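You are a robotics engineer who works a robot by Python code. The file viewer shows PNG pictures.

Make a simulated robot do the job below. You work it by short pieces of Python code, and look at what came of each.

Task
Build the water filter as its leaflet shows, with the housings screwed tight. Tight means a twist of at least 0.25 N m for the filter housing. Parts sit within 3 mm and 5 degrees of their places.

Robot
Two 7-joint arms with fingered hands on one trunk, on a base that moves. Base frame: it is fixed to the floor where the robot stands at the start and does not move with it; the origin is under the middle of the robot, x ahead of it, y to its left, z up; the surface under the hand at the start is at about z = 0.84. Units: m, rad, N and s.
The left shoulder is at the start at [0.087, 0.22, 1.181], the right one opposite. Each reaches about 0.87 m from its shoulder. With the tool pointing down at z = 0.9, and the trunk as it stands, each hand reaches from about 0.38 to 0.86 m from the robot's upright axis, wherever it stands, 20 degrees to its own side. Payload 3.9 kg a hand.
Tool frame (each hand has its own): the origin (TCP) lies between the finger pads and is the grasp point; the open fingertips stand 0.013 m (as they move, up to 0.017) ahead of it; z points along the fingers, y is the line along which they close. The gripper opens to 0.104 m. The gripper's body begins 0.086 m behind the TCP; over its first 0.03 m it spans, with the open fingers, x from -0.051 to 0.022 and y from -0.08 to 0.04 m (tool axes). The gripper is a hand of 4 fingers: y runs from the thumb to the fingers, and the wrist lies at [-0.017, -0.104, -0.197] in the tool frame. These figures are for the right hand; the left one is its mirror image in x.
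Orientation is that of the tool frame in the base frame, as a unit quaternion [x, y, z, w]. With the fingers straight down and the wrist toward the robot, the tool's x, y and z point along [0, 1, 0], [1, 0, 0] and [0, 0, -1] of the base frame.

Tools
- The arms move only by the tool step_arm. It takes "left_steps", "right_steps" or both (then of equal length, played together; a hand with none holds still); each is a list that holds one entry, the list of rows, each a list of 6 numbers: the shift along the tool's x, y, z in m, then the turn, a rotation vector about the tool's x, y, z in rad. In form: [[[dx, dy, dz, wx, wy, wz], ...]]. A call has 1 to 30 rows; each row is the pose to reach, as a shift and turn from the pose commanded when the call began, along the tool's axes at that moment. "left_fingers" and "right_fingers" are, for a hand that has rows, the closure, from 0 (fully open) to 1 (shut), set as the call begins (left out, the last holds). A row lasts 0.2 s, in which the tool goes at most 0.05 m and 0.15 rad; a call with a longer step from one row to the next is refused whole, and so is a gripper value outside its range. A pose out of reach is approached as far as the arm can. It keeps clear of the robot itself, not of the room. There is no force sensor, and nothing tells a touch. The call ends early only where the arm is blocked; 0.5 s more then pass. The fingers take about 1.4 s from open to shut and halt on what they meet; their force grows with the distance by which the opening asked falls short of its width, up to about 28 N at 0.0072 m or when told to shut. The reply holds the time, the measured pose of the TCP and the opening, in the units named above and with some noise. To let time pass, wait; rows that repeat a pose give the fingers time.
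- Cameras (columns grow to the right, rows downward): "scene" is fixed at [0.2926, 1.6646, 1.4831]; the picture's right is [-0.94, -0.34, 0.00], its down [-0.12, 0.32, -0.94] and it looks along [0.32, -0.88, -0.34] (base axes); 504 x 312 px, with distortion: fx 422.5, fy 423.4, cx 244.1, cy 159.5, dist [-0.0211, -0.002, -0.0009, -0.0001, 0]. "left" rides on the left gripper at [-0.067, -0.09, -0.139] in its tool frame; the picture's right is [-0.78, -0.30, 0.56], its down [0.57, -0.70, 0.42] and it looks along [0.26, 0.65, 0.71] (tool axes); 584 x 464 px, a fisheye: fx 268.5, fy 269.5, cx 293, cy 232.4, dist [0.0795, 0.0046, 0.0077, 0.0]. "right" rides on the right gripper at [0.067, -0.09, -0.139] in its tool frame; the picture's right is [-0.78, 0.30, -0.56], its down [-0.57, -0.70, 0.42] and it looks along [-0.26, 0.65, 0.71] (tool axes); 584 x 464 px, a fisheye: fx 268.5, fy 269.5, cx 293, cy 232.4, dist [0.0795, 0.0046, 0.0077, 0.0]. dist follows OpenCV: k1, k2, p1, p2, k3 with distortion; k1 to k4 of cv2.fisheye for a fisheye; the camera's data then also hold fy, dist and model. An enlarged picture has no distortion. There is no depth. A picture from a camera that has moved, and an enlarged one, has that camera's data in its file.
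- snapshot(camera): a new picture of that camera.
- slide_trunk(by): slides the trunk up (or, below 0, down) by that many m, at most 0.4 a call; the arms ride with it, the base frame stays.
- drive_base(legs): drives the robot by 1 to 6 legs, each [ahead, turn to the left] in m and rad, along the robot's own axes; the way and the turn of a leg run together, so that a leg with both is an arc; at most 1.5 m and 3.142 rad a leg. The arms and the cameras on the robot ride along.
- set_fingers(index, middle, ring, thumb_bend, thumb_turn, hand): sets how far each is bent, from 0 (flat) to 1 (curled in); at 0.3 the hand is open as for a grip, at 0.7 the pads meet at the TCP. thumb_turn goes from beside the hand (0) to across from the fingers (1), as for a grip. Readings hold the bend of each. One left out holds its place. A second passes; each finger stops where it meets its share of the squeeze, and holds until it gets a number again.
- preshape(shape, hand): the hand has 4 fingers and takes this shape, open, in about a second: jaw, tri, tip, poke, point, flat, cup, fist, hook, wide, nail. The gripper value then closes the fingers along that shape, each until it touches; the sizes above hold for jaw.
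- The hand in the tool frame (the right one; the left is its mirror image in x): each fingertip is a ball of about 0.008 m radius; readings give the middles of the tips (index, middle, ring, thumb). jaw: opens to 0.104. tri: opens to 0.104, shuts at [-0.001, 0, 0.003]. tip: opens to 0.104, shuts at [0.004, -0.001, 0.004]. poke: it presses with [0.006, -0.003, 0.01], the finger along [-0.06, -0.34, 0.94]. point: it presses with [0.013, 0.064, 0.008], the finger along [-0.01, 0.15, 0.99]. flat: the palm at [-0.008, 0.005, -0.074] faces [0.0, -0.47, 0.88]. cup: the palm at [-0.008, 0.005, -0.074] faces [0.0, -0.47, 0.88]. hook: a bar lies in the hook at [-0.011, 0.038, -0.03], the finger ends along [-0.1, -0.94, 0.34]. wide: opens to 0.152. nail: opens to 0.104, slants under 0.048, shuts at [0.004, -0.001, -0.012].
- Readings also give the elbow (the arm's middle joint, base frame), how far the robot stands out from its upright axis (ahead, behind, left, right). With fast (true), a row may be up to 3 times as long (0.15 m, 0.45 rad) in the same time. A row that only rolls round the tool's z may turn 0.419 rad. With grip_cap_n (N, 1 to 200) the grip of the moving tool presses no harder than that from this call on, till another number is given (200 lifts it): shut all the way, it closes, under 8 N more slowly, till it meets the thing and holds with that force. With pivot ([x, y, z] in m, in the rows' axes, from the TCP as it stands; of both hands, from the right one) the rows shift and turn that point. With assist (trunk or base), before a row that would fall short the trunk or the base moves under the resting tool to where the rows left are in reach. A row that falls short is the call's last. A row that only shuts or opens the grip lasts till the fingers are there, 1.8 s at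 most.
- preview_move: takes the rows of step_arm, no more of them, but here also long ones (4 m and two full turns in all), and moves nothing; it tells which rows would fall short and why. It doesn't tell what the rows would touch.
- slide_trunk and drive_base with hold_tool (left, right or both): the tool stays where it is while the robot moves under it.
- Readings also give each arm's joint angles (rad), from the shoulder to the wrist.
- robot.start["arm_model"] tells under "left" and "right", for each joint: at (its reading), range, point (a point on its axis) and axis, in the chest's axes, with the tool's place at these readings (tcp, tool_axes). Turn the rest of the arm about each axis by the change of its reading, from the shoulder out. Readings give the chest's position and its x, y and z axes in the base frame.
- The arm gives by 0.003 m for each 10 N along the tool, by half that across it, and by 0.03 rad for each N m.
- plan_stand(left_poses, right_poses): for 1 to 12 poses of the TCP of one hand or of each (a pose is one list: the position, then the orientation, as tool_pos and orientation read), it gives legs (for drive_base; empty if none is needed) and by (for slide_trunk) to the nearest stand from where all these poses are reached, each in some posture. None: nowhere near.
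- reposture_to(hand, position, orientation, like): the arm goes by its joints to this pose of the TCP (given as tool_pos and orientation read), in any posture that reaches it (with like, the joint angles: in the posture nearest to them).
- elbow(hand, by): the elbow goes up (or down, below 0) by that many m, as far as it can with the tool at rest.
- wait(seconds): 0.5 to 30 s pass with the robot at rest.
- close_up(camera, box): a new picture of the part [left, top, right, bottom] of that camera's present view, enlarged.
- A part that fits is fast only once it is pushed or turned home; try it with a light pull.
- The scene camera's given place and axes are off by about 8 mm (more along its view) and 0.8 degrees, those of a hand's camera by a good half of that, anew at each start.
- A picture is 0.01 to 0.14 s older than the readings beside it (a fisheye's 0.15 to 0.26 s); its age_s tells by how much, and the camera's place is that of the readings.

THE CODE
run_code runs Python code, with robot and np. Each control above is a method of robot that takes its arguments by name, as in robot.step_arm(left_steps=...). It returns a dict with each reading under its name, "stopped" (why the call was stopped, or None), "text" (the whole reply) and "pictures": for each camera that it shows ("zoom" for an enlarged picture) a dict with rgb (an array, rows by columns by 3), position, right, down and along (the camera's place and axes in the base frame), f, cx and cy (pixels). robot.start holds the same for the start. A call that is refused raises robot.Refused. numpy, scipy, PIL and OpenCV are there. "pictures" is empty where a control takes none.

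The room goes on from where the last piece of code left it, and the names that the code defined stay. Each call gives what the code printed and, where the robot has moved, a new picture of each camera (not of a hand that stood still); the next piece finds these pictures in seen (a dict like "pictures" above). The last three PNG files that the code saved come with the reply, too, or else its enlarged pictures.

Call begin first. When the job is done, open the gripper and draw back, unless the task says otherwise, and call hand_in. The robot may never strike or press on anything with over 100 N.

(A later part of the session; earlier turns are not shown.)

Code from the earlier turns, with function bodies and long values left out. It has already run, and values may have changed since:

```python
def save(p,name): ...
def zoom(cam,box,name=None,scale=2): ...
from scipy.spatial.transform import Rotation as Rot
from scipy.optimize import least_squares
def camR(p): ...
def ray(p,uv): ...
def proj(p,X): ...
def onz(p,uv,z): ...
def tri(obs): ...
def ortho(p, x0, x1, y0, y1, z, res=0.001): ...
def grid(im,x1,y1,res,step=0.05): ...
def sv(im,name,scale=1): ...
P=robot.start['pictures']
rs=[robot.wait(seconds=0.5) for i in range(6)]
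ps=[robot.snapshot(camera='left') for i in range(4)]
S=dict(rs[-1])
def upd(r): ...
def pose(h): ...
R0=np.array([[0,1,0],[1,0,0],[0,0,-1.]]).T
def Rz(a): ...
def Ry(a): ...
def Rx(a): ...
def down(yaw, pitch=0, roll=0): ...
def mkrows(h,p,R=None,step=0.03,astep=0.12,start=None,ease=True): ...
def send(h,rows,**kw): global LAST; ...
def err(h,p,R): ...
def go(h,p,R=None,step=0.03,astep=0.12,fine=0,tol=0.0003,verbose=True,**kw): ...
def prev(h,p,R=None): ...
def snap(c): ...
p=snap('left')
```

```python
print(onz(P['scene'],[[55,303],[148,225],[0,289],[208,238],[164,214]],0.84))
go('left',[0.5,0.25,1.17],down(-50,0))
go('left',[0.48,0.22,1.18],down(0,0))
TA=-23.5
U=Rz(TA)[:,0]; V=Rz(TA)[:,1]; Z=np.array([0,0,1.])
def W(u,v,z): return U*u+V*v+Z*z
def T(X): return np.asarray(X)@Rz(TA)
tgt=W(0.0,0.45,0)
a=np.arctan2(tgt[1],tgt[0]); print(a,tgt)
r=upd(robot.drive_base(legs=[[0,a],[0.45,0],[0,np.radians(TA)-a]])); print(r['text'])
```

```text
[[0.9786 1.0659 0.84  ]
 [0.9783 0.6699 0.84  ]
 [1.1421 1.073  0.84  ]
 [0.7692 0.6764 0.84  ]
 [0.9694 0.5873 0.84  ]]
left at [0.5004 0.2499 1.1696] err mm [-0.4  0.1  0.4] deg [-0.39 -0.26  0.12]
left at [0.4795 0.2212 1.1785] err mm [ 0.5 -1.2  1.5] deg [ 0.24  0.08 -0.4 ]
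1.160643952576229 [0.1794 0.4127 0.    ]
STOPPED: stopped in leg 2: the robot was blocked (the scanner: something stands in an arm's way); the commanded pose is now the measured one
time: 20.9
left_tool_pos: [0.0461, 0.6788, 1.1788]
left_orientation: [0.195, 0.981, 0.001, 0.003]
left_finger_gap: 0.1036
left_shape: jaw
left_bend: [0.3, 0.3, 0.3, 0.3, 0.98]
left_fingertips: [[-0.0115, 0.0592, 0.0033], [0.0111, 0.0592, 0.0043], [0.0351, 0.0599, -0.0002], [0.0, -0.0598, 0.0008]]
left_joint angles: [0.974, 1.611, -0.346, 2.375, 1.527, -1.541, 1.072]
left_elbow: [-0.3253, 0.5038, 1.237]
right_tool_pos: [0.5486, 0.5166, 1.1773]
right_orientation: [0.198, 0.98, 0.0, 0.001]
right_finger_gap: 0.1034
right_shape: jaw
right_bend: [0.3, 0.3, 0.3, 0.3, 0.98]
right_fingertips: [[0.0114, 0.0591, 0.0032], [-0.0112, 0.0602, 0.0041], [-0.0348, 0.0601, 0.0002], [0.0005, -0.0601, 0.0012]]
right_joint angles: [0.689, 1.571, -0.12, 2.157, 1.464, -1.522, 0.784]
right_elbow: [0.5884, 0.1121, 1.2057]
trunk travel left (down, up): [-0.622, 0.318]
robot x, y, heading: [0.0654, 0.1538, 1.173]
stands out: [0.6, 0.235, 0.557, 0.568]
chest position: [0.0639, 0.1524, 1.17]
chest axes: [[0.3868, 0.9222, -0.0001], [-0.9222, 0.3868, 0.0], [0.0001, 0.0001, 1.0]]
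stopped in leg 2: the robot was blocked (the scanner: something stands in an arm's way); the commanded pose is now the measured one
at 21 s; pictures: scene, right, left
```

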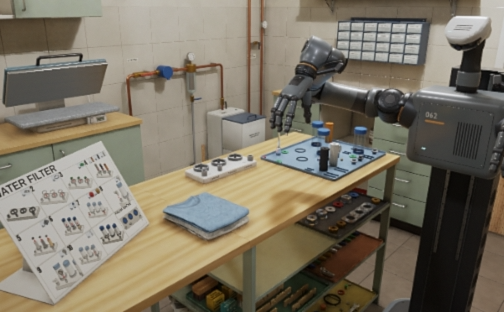

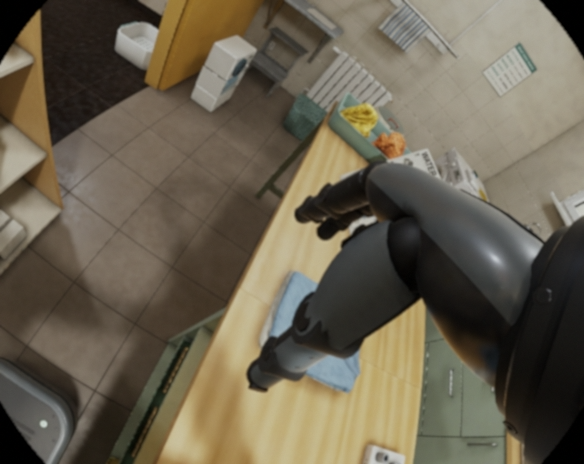

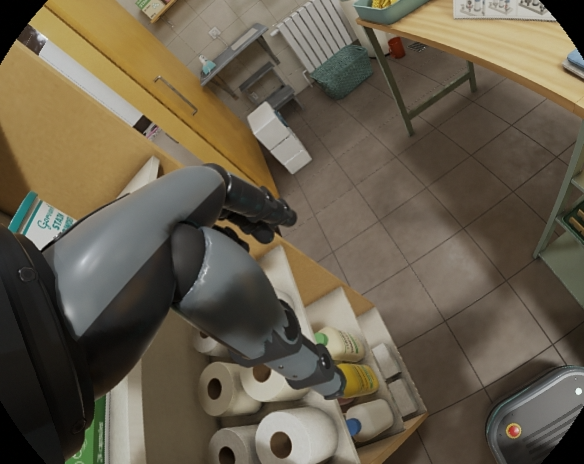

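```python
p=seen['left']
print(T(onz(p,[[427,412],[375,310],[350,462]],0.0)))
print(T(onz(seen['right'],[[62,205],[0,272]],0.0)))
print('elbow',T(S['left_elbow']),'cam',T(p['position']),'base',T(np.r_[S['robot x, y, heading'][:2],0]))
sv(p['rgb'],'a.png',2)
zoom('scene',[300,0,504,200],'b.png')
```

```text
[[-0.3971  0.4577  0.    ]
 [-0.4064  0.9923  0.    ]
 [-0.8208  0.3708  0.    ]]
[[-0.4381  1.0354  0.    ]
 [-0.4212  0.6204  0.    ]]
elbow [-0.4992  0.3323  1.237 ] cam [-0.1603  0.5522  1.318 ] base [-0.0014  0.1671  0.    ]
at 21 s; pictures: a.png, b.png
```

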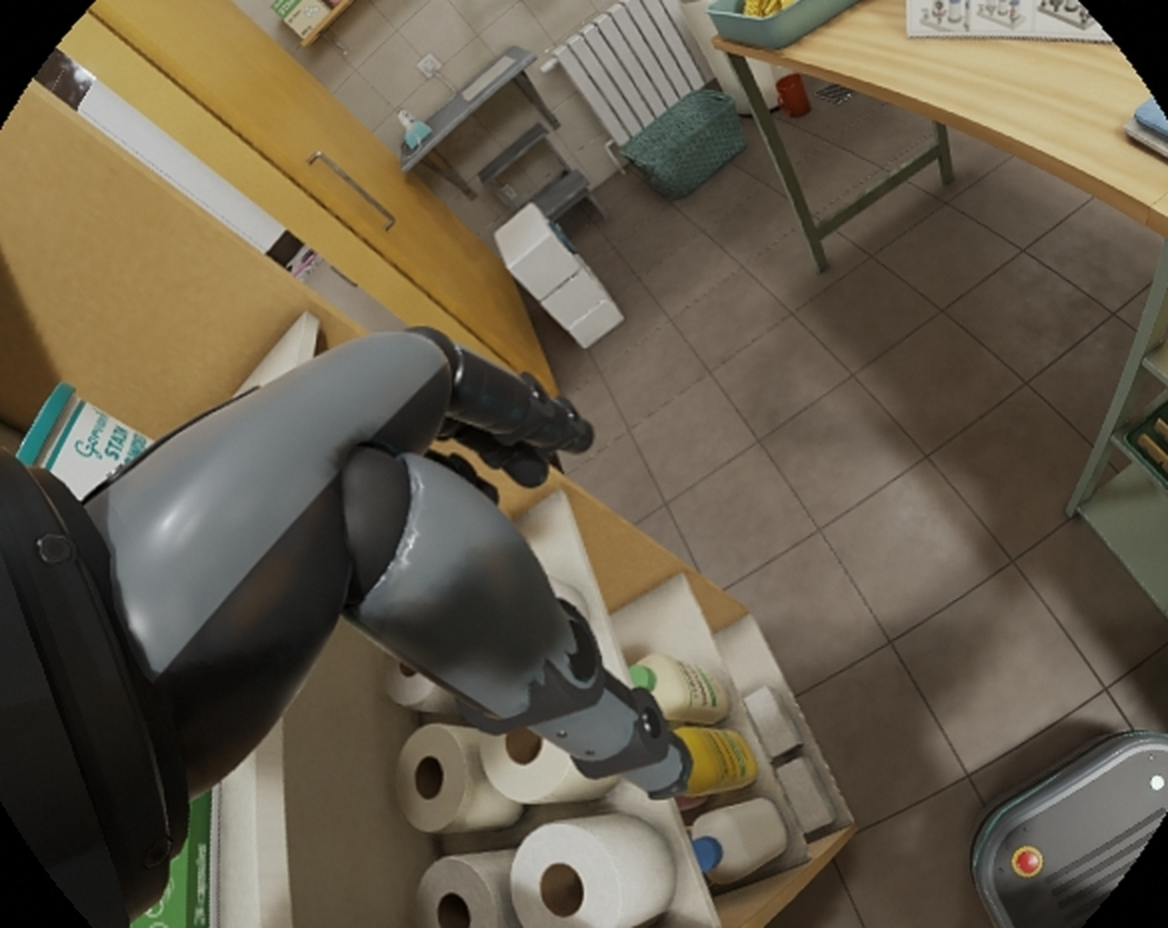

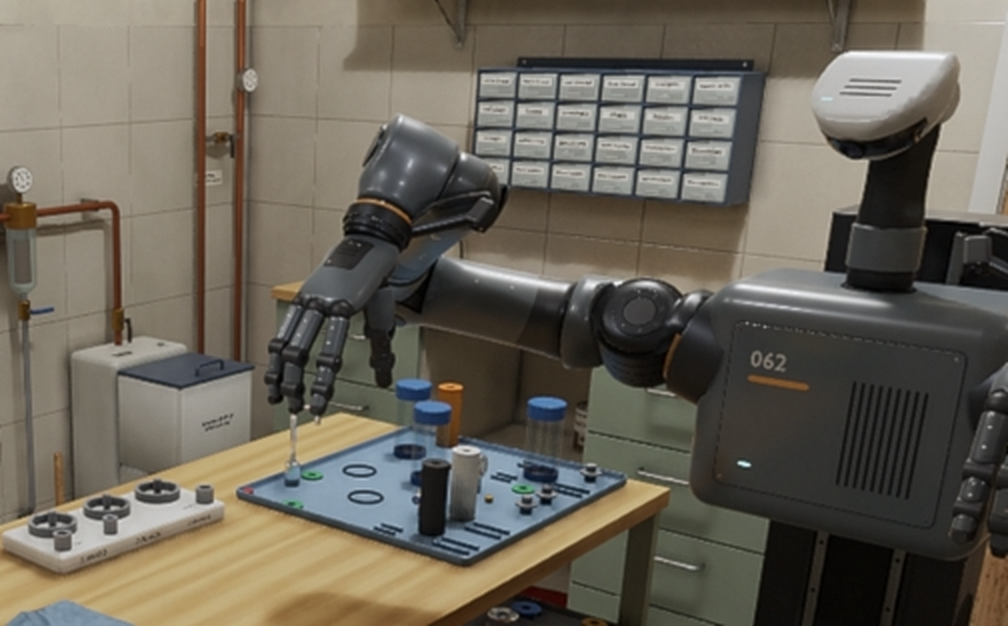

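```python
r=upd(robot.drive_base(legs=[[-0.15,0]])); print(S['robot x, y, heading'],S['stands out'])
def B(x,y,z):
    bx,by,h=S['robot x, y, heading']; return np.array([bx,by,0])+Rz(np.degrees(h))@np.array([x,y,z])
def hd(): return np.degrees(S['robot x, y, heading'][2])
go('left',B(0.6,0.05,1.15),down(hd()-10,25))
print(S['stands out'])
r=upd(robot.elbow(hand='left',by=-0.2)); print(S['stands out'],T(S['left_elbow']),S['left_joint angles'])
```

```text
[0.0043, 0.0144, 1.175] [0.601, 0.236, 0.557, 0.569]
left at [0.1874 0.5867 1.1512] err mm [ 2.1  0.6 -1.2] deg [ 0.02 -0.23 -0.01]
[0.668, 0.236, 0.479, 0.568]
[0.669, 0.236, 0.289, 0.568] [-0.2174  0.3114  0.9793] [0.771, 0.103, -0.337, 2.07, -0.016, -1.707, 0.431]
at 27 s; pictures: scene, right, left
```

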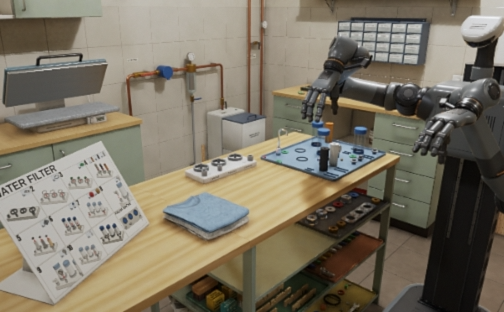

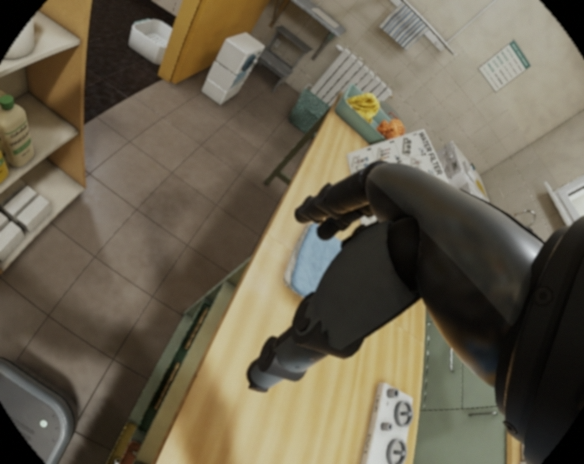

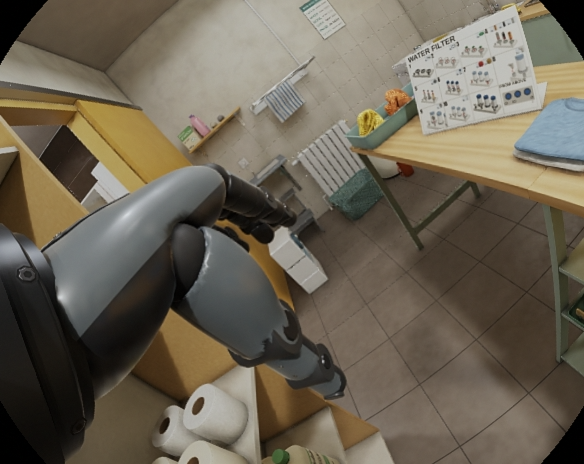

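```python
def bp():
    b=S['robot x, y, heading']; return np.r_[T(np.r_[b[:2],0])[:2],np.degrees(b[2])-TA]
print(bp())
r=upd(robot.drive_base(legs=[[0,np.radians(-3)],[0.44,0]])); print(bp(),S['stands out'])
p=snap('left')
print(proj(p,[W(0.6,1.4,0.95)]))
```

```text
[-0.0018  0.015  90.8225]
[ 0.0178  0.4411 87.3275] [0.67, 0.235, 0.289, 0.569]
[[493.176   95.0744]]
at 30 s; pictures: scene, right, left
```

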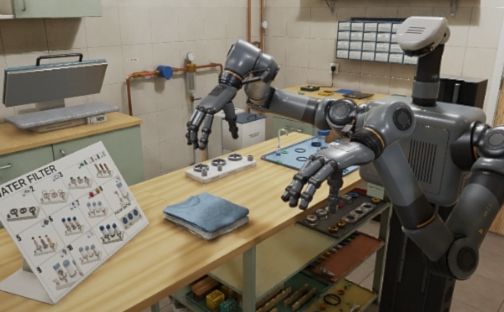

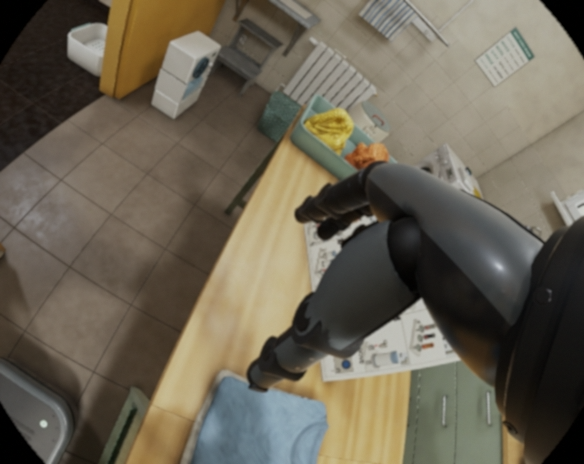

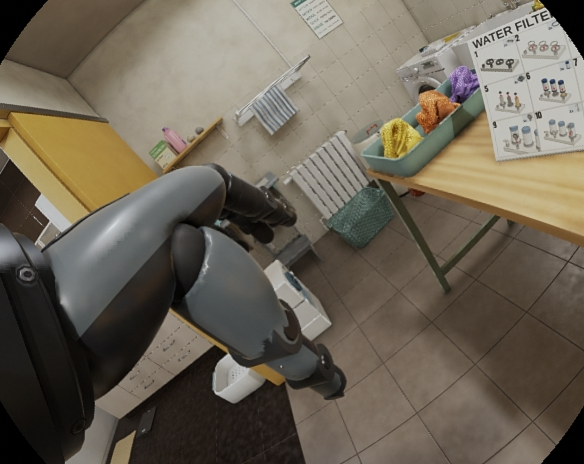

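```python
r=upd(robot.drive_base(legs=[[0,np.radians(-32)]])); print(bp(),S['stands out'])
p=snap('left')
c=proj(p,[W(0.6,1.35,0.95)])[0]; print(c)
zoom('left',[c[0]-130,max(0,c[1]-110),min(584,c[0]+130),c[1]+100],'a.png')
```

```text
[ 0.0185  0.4433 54.8981] [0.669, 0.235, 0.288, 0.569]
[312.5629 232.3956]
at 33 s; pictures: scene, right, left, a.png
```

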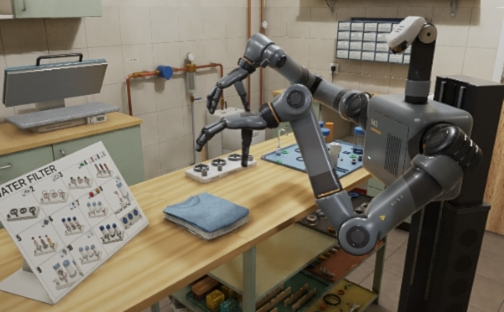

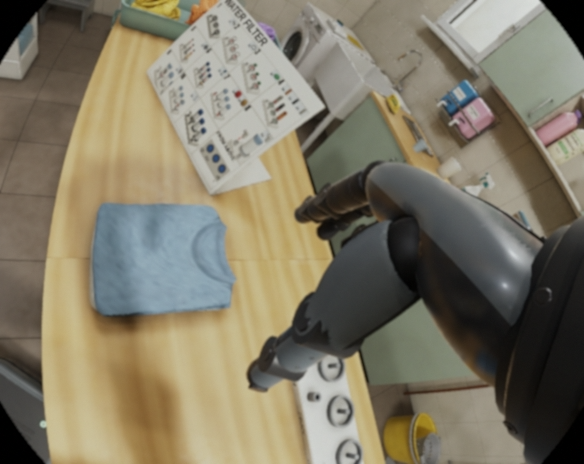

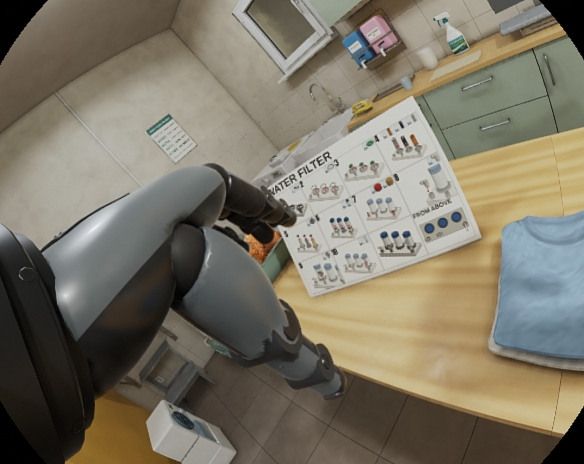

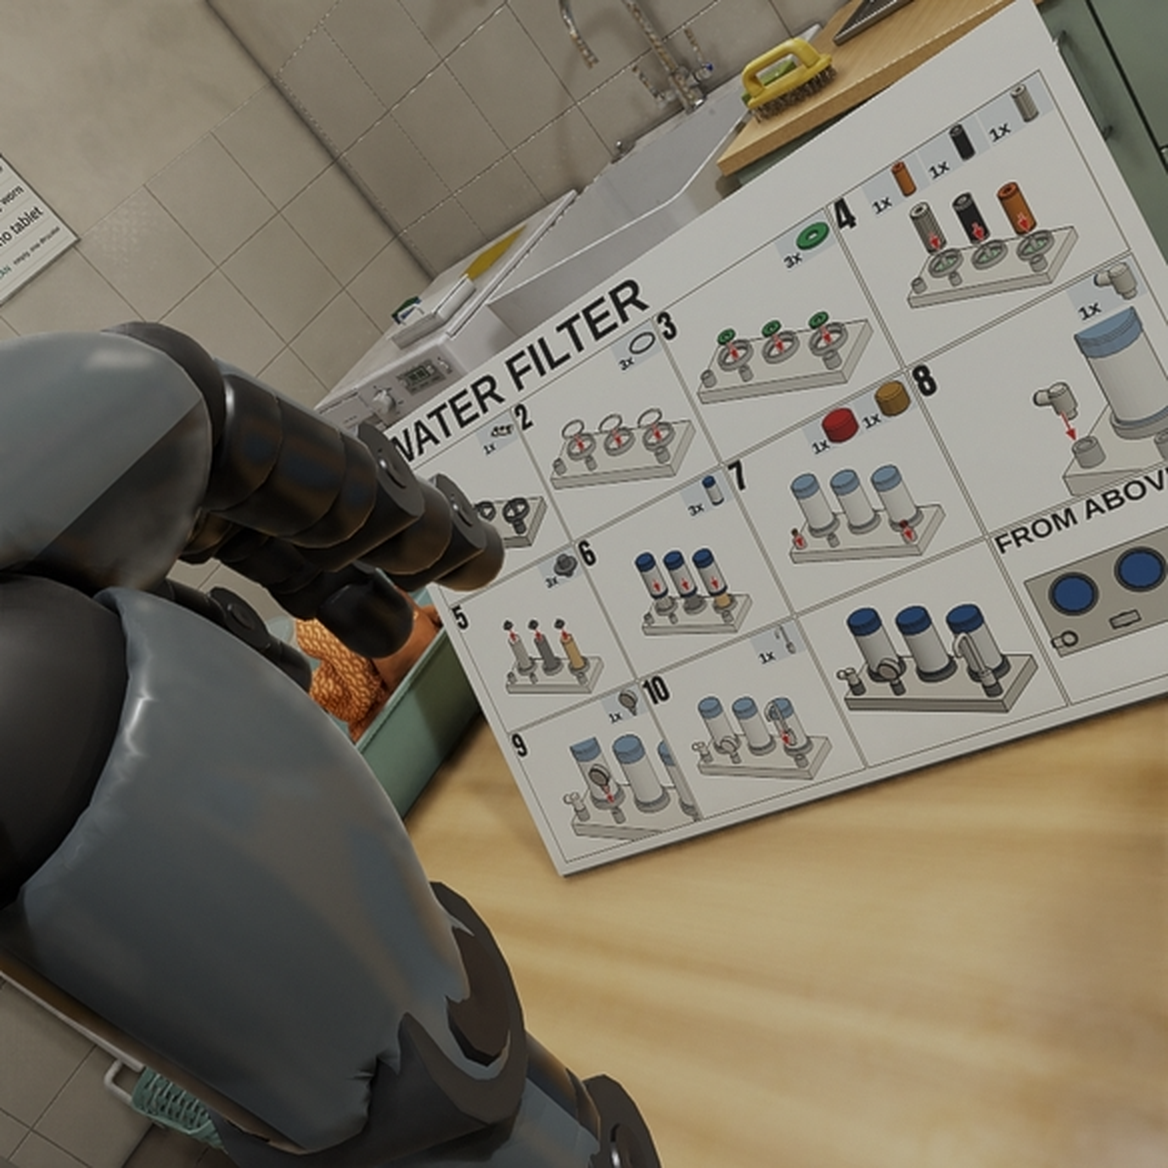

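```python
zoom('left',[285,210,375,295],'a.png')
zoom('left',[375,190,480,265],'b.png')
zoom('left',[355,110,455,225],'c.png')
```

```text
at 33 s; pictures: a.png, b.png, c.png
```

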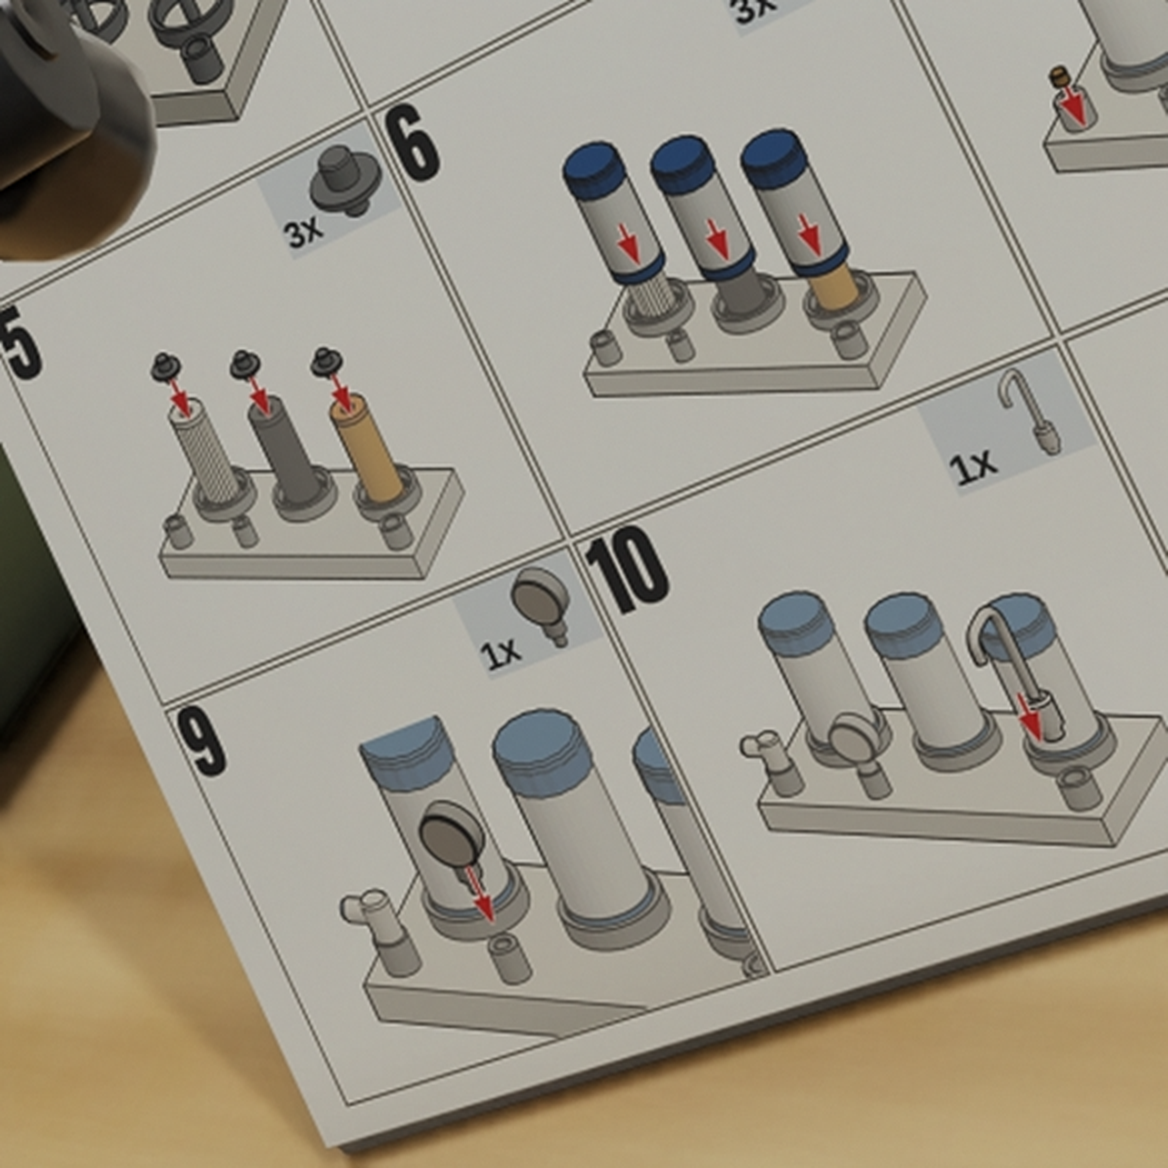

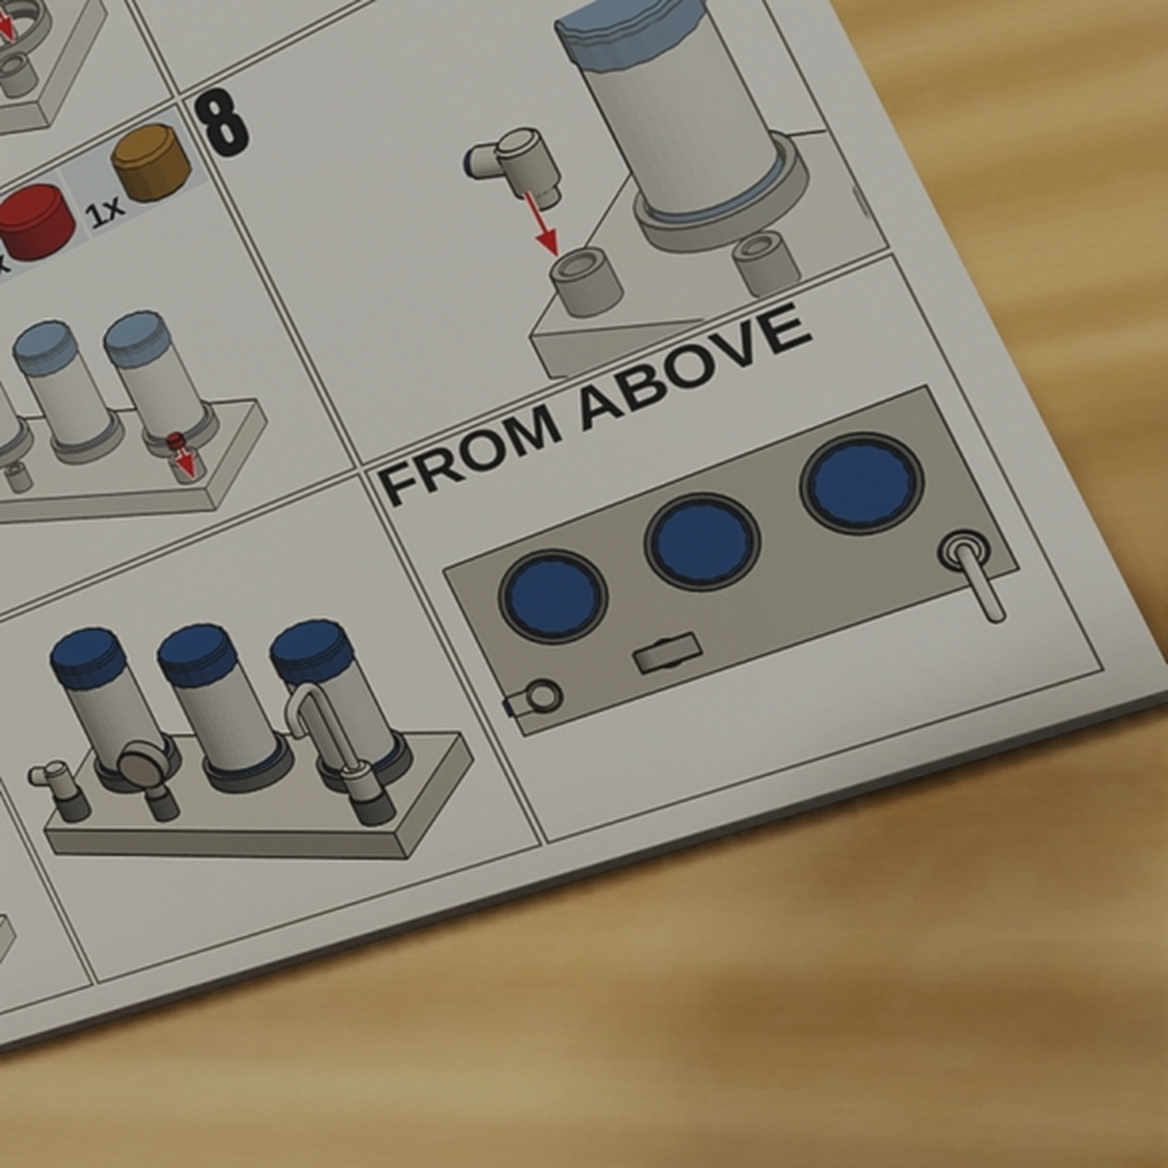

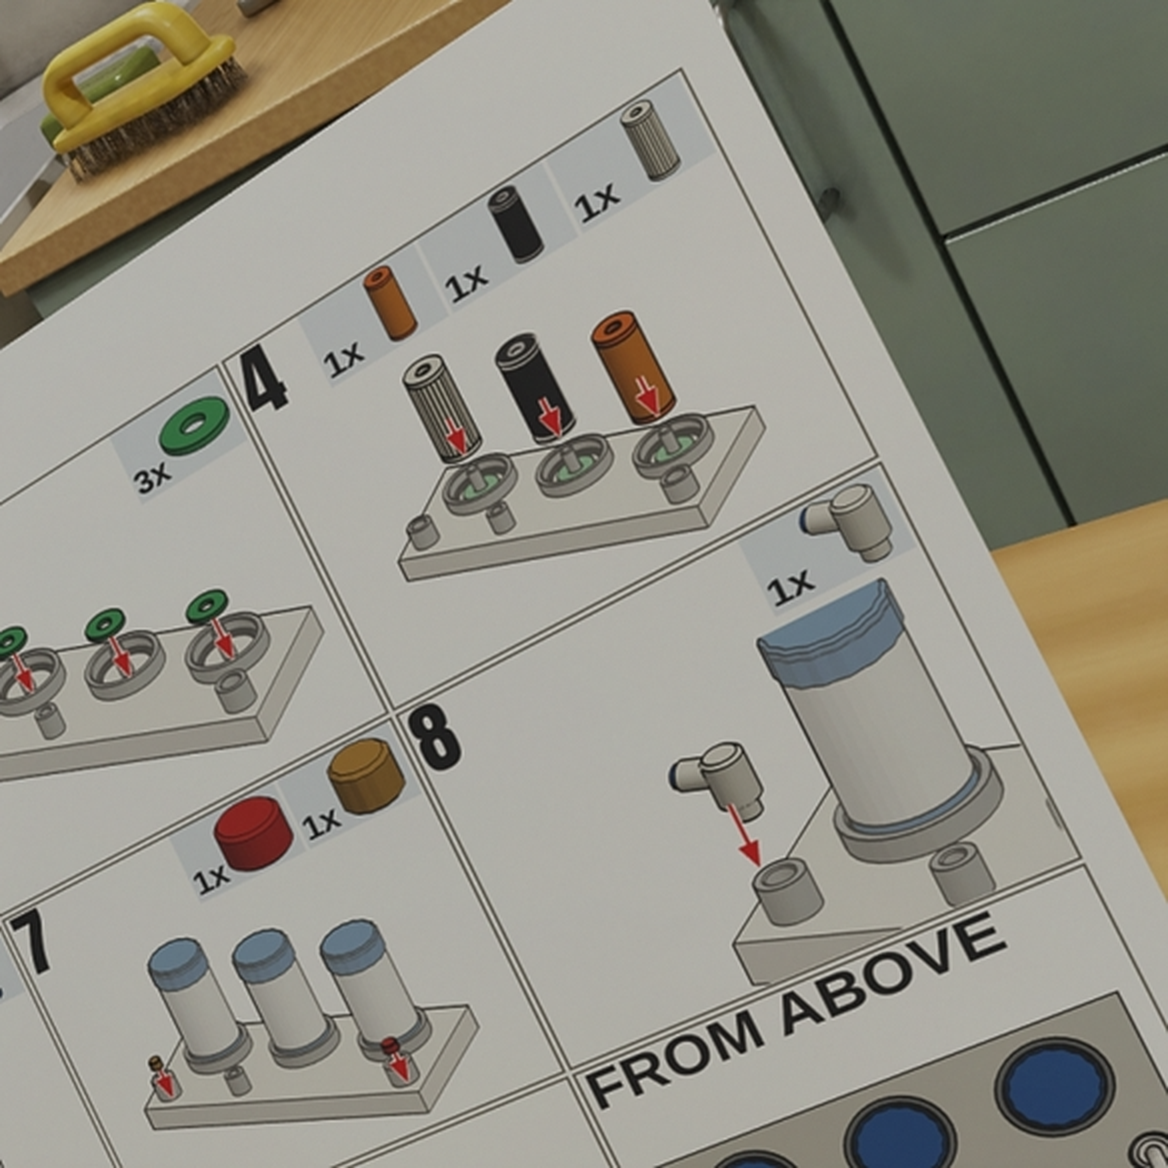

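```python
r=upd(robot.drive_base(legs=[[0.025,0],[0,np.radians(-54.5)]])); print(bp(),S['stands out'])
r=upd(robot.drive_base(legs=[[0.035,0]])); print(bp(),S['stands out'])
print(r['text'])
```

```text
[0.0323 0.4664 0.9255] [0.67, 0.235, 0.289, 0.568]
[0.0669 0.4641 1.0974] [0.669, 0.242, 0.289, 0.568]
time: 37.4
left_tool_pos: [0.8199, 0.2185, 1.1508]
left_orientation: [0.856, 0.471, 0.106, 0.187]
left_finger_gap: 0.1036
left_shape: jaw
left_bend: [0.3, 0.3, 0.3, 0.3, 0.98]
left_fingertips: [[-0.0115, 0.0592, 0.0033], [0.0111, 0.0592, 0.0043], [0.0351, 0.0599, -0.0002], [0.0, -0.0598, 0.0008]]
left_joint angles: [0.773, 0.105, -0.337, 2.068, -0.014, -1.705, 0.431]
left_elbow: [0.6037, 0.4816, 0.9784]
right_tool_pos: [0.6123, -0.0851, 1.1784]
right_orientation: [0.831, 0.556, 0.001, 0.0]
right_finger_gap: 0.1034
right_shape: jaw
right_bend: [0.3, 0.3, 0.3, 0.3, 0.98]
right_fingertips: [[0.0114, 0.0591, 0.0032], [-0.0112, 0.0602, 0.0041], [-0.0348, 0.0601, 0.0002], [0.0005, -0.0601, 0.0012]]
right_joint angles: [0.695, 1.573, -0.126, 2.155, 1.466, -1.522, 0.784]
right_elbow: [0.2073, -0.1263, 1.2071]
trunk travel left (down, up): [-0.622, 0.318]
robot x, y, heading: [0.2464, 0.3989, -0.391]
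stands out: [0.669, 0.242, 0.289, 0.568]
chest position: [0.2463, 0.3982, 1.1697]
chest axes: [[0.9246, -0.381, 0.0003], [0.381, 0.9246, 0.0002], [-0.0004, 0.0, 1.0]]
at 37 s; pictures: scene, right, left
```

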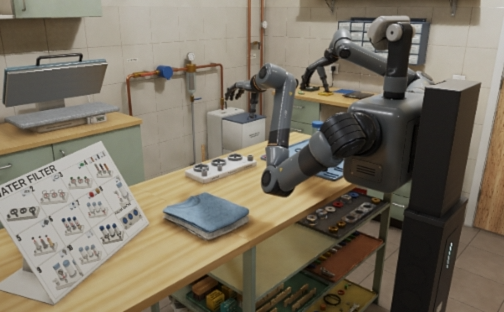

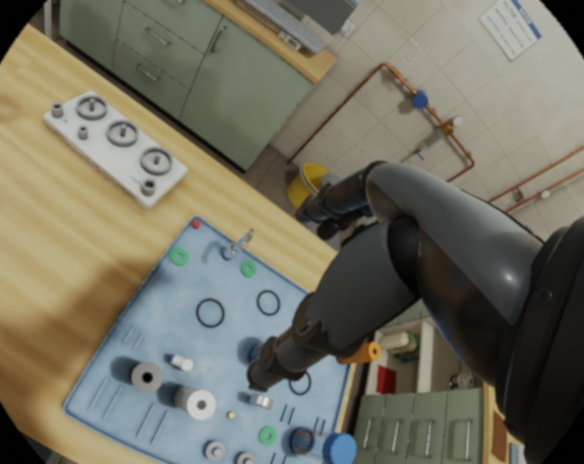

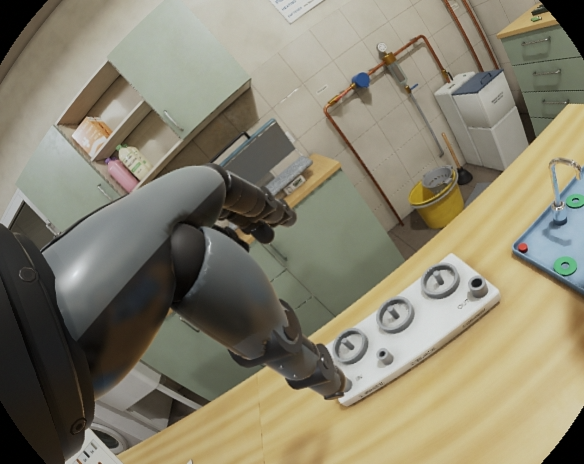

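```python
RT=Rz(TA)
def pose(h): return T(np.array(S[h+'_tool_pos'],float)),RT.T@Rot.from_quat(S[h+'_orientation']).as_matrix()
CAL={'left':np.zeros(6),'right':np.zeros(6),'scene':np.zeros(6)}
def toT(p):
    q=dict(p)
    for k in('position','right','down','along'): q[k]=T(p[k])
    u_,s_,vt=np.linalg.svd(camR(q)); R=u_@vt
    q['right'],q['down'],q['along']=R.T
    return q
def applycal(p,cal=None):
    c=CAL[p['cam']] if cal is None else cal
    q=dict(p); Rf=p['Rfull']; M=Rf@Rot.from_rotvec(c[3:6]).as_matrix()@Rf.T
    q['position']=p['pos0']+Rf@c[:3]
    q['right'],q['down'],q['along']=(M@p['R0']).T
    return q
def wrap(p,cam,full=None):
    q=toT(p); q['cam']=cam; q['pos0']=q['position']; q['R0']=camR(q); q['Rfull']=q['R0'] if full is None else full['Rfull']
    if cam!='scene': q['tool']=pose(cam)
    return applycal(q)
def snap(c): return wrap(robot.snapshot(camera=c)['pictures'][c],c)
def zat(c,X,half=48,full=None,name=None,scale=1):
    if full is None: full=snap(c)
    uv=proj(full,X)[0]; H,Wd=full['rgb'].shape[:2]
    if not(0<uv[0]<Wd and 0<uv[1]<H): return None
    hx=half; hy=half if c!='scene' else int(half*0.62)
    l=int(np.clip(round(uv[0]-hx),0,Wd-2*hx)); t=int(np.clip(round(uv[1]-hy),0,H-2*hy))
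    z=wrap(robot.close_up(camera=c,box=[l,t,l+2*hx,t+2*hy])['pictures']['zoom'],c,full)
    if name: sv(z['rgb'],name,scale)
    return z
def patch(p,X,half,res=0.0002):
    return ortho(p,X[0]-half,X[0]+half,X[1]-half,X[1]+half,X[2],res)
def px2w(X,half,res,c,r): return np.array([X[0]+half-r*res,X[1]+half-c*res,X[2]])
pr=snap('right'); pl=snap('left')
sv(grid(ortho(pr,0.35,0.98,-0.25,0.75,0.845),0.98,0.75,0.001),'a.png')
z=zat('left',[0.82,0.5,0.86],110,pl,'b.png',2)
print({k:v for k,v in z.items() if k!='rgb'})
z=zat('right',[0.6,0.15,0.86],110,pr,'c.png',2)
```

```text
{'position': array([0.5163, 0.4829, 1.2388]), 'right': array([-0.1547, -0.7582, -0.6334]), 'down': array([-0.3629,  0.6399, -0.6774]), 'along': array([ 0.9189,  0.1251, -0.3741]), 'f': 497.0, 'cx': 8.4, 'cy': 39.6, 'age_s': 0.183, 'cam': 'left', 'pos0': array([0.5163, 0.4829, 1.2388]), 'R0': array([[-0.1547, -0.3629,  0.9189],
       [-0.7582,  0.6399,  0.1251],
       [-0.6334, -0.6774, -0.3741]]), 'Rfull': array([[-0.1547, -0.3629,  0.9189],
       [-0.7582,  0.6399,  0.1251],
       [-0.6334, -0.6774, -0.3741]]), 'tool': (array([0.6648, 0.5273, 1.1508]), array([[ 0.1528,  0.8967,  0.4155],
       [ 0.9882, -0.1409, -0.0594],
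       [ 0.0053,  0.4197, -0.9077]]))}
at 37 s; pictures: a.png, b.png, c.png
```

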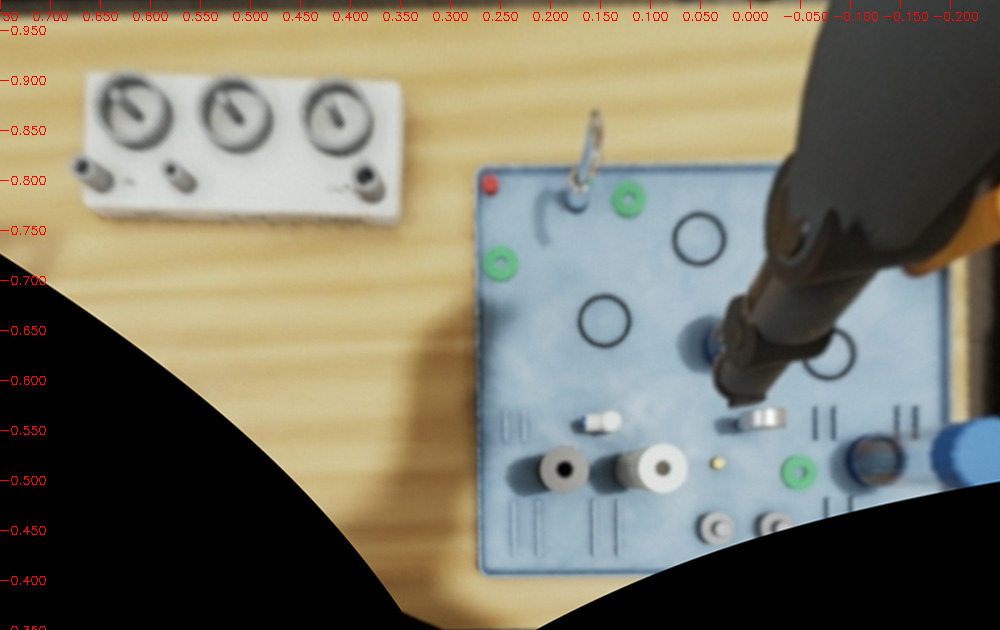

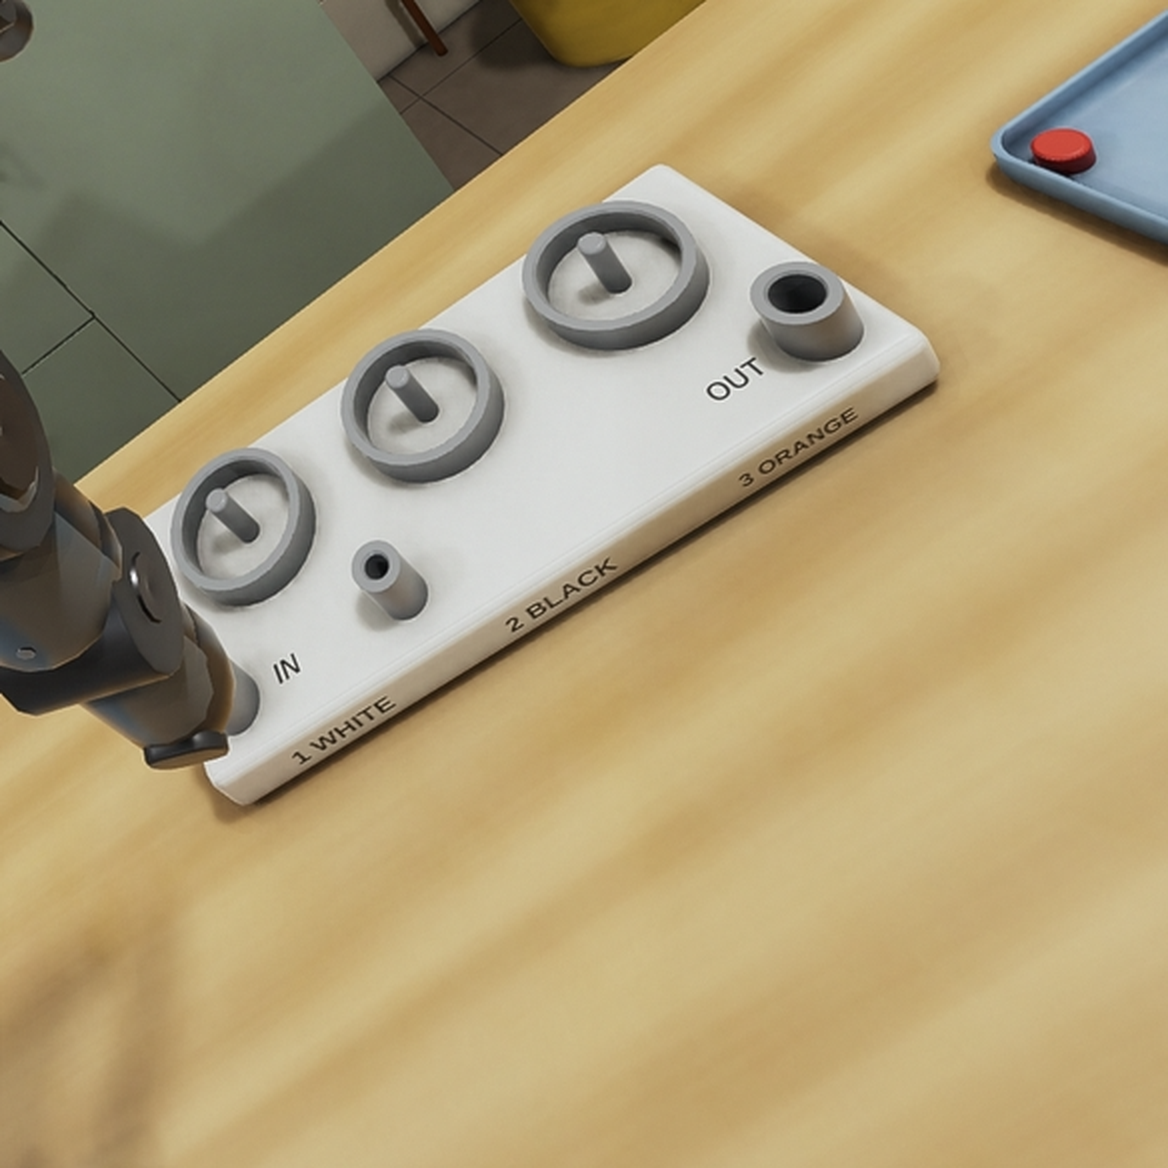

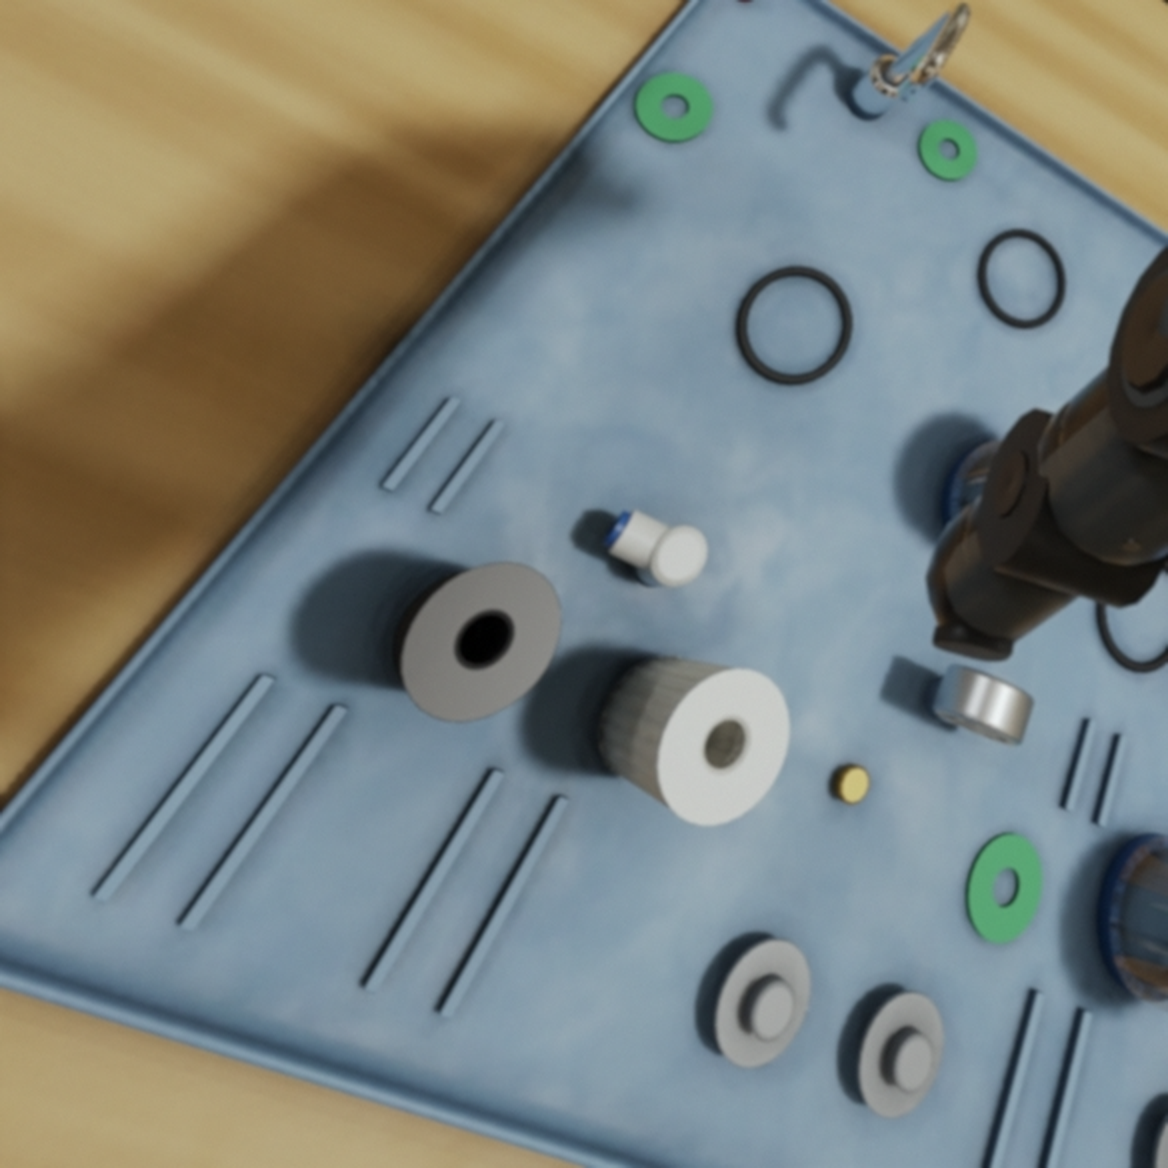

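```python
from scipy import ndimage as ndi
def sample(p,Xs,img):
    uv=proj(p,Xs.reshape(-1,3)); H,Wd=img.shape
    v=ndi.map_coordinates(img,[uv[:,1],uv[:,0]],order=1,cval=np.nan)
    return v.reshape(Xs.shape[:-1])
def circfit(P2,c0,r0,fs=0.0002):
    f=lambda x: np.linalg.norm(P2-x[:2],axis=1)-x[2]
    s=least_squares(f,np.r_[c0,r0],loss='cauchy',f_scale=fs,x_scale=0.001)
    return s.x,f(s.x)
def feat(p,X,kind):
    rgb=p['rgb'].astype(float); X=np.array(X,float)
    if kind=='w': img=(rgb[...,1]-0.5*(rgb[...,0]+rgb[...,2]))/(rgb.sum(2)/3+10); r0=0.017
    else: img=rgb.sum(2)/3; r0=0.0255
    # coarse: template search
    g=np.arange(-0.014,0.0141,0.001); th=np.linspace(0,2*np.pi,36,endpoint=False); D=np.c_[np.cos(th),np.sin(th),0*th]
    C=np.stack(np.meshgrid(g,g,[0],indexing='ij'),-1).reshape(-1,1,3)+X
    if kind=='w': sc=np.mean(sample(p,C+D*0.014,img)-sample(p,C+D*0.02,img),1)
    else: sc=np.mean(sample(p,C+D*0.031,img)+sample(p,C+D*0.02,img)-2*sample(p,C+D*0.0255,img),1)
    if np.all(np.isnan(sc)): return None
    c=C[np.nanargmax(sc),0]
    th=np.linspace(0,2*np.pi,90,endpoint=False); D=np.c_[np.cos(th),np.sin(th),0*th]
    for it in range(2):
        rr=np.arange(r0-0.006,r0+0.006,0.0001)
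        v=sample(p,c+D[:,None]*rr[None,:,None],img); pts=[]
        for i in range(len(th)):
            a=v[i]
            if np.isnan(a).any(): continue
            if kind=='w':
                hi=a[:20].mean(); lo=a[-15:].mean()
                if hi-lo<0.15: continue
                r=rr[0]+np.clip((a-lo)/(hi-lo),0,1).sum()*0.0001
            else:
                bg=min(a[:12].mean(),a[-12:].mean()); lo=a.min()
                if lo>0.7*bg: continue
                w=np.clip((bg+lo)/2+0.15*(bg-lo)-a,0,0.3*(bg-lo)); r=(w*rr).sum()/w.sum()
            pts.append(c[:2]+D[i,:2]*r)
        if len(pts)<80: return None
        x,res=circfit(np.array(pts),c[:2],r0); c=np.r_[x[:2],X[2]]
    return c,x[2],np.std(res)
F={'WA':([0.716,0.25,0.846],'w'),'WB':([0.78,0.122,0.846],'w'),'WC':([0.508,-0.05,0.846],'w'),'OA':([0.66,0.146,0.846],'o'),'OB':([0.742,0.05,0.846],'o'),'OC':([0.626,-0.079,0.846],'o')}
OBS=[]
def collect(c,vb=True):
    robot.wait(seconds=0.5); upd(robot.wait(seconds=0.5))
    full=snap(c); out=[]; n=len(set(o['view'] for o in OBS))
    for k,(X,kind) in F.items():
        dd=np.array(X)-full['position']; d=np.linalg.norm(dd)
        if dd@full['along']/d<0.55: continue
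        half=int(max(48,0.045/d*268*1.2))
        z=zat(c,X,half,full)
        if z is None: continue
        f=feat(z,X,kind)
        if f is None or f[2]>0.0006: continue
        q={a:b for a,b in z.items() if a!='rgb'}
        OBS.append(dict(view=n,cam=c,k=k,p=q,uv=proj(z,f[0])[0],r=f[1],q=S[c+'_joint angles'])); out.append('%s %s r%.1f s%.2f'%(k,(f[0][:2]*1000).round(1),f[1]*1000,f[2]*1000))
    if vb: print(c,n,'; '.join(out))
go('left',[0.55,0.72,1.15],down(0,10))
upd(robot.elbow(hand='left',by=0.1))
collect('right')
for p_,R_ in [([0.6,0.05,1.1],down(0)),([0.62,0.05,1.08],down(-35)),([0.6,0.05,1.08],down(35)),([0.66,0.1,1.08],down(70))]:
    print(prev('right',p_,R_)[:60]); go('right',p_,R_); collect('right')
```

```text
left at [0.5529 0.7214 1.1483] err mm [-2.9 -1.4  1.7] deg [-0.15  0.25  0.1 ]
right 0 WA [717.  247.6] r17.5 s0.14; WB [780.4 120.3] r17.7 s0.26; WC [509.  -48.6] r17.7 s0.30; OA [659.5 145.3] r24.5 s0.06; OB [740.7  50.9] r24.5 s0.05
every row is in reach
right fingertips at the last pose, as 
right at [0.6001 0.0507 1.1012] err mm [-0.1 -0.7 -1.2] deg [ 0.07 -0.32 -0.09]
right 1 WA [716.2 248.7] r17.7 s0.28; WB [780.  121.8] r17.9 s0.32; WC [508.6 -48. ] r17.6 s0.21; OA [658.6 145.8] r24.7 s0.17; OB [740.3  51.9] r24.6 s0.06
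every row is in reach
right fingertips at the last pose, as 
right at [0.6209 0.0494 1.0792] err mm [-0.9  0.6  0.8] deg [0.12 0.39 0.18]
right 2 WA [715.4 249.1] r17.5 s0.15; WB [778.8 122.2] r17.7 s0.21; WC [507.5 -48. ] r17.5 s0.47; OA [657.9 146.4] r24.7 s0.29; OB [739.3  52.5] r24.5 s0.05
every row is in reach
right fingertips at the last pose, as 
right at [0.5981 0.0507 1.0808] err mm [ 1.9 -0.7 -0.8] deg [ 0.02 -0.36 -0.36]
right 3 WA [717.1 250.9] r17.9 s0.43; WB [780.7 123.9] r18.0 s0.42; WC [509.1 -44.9] r17.4 s0.15; OA [659.1 147.7] r24.6 s0.24; OB [740.6  54.2] r24.5 s0.57
every row is in reach
right fingertips at the last pose, as 
right at [0.6603 0.1009 1.0791] err mm [-0.3 -0.9  0.9] deg [ 0.11  0.12 -0.17]
right 4 WA [716.  248.5] r17.7 s0.42; OA [657.9 144.2] r24.2 s0.11
at 54 s; pictures: scene, right, left, 110_zoom.png, 111_zoom.png, 112_zoom.png
```

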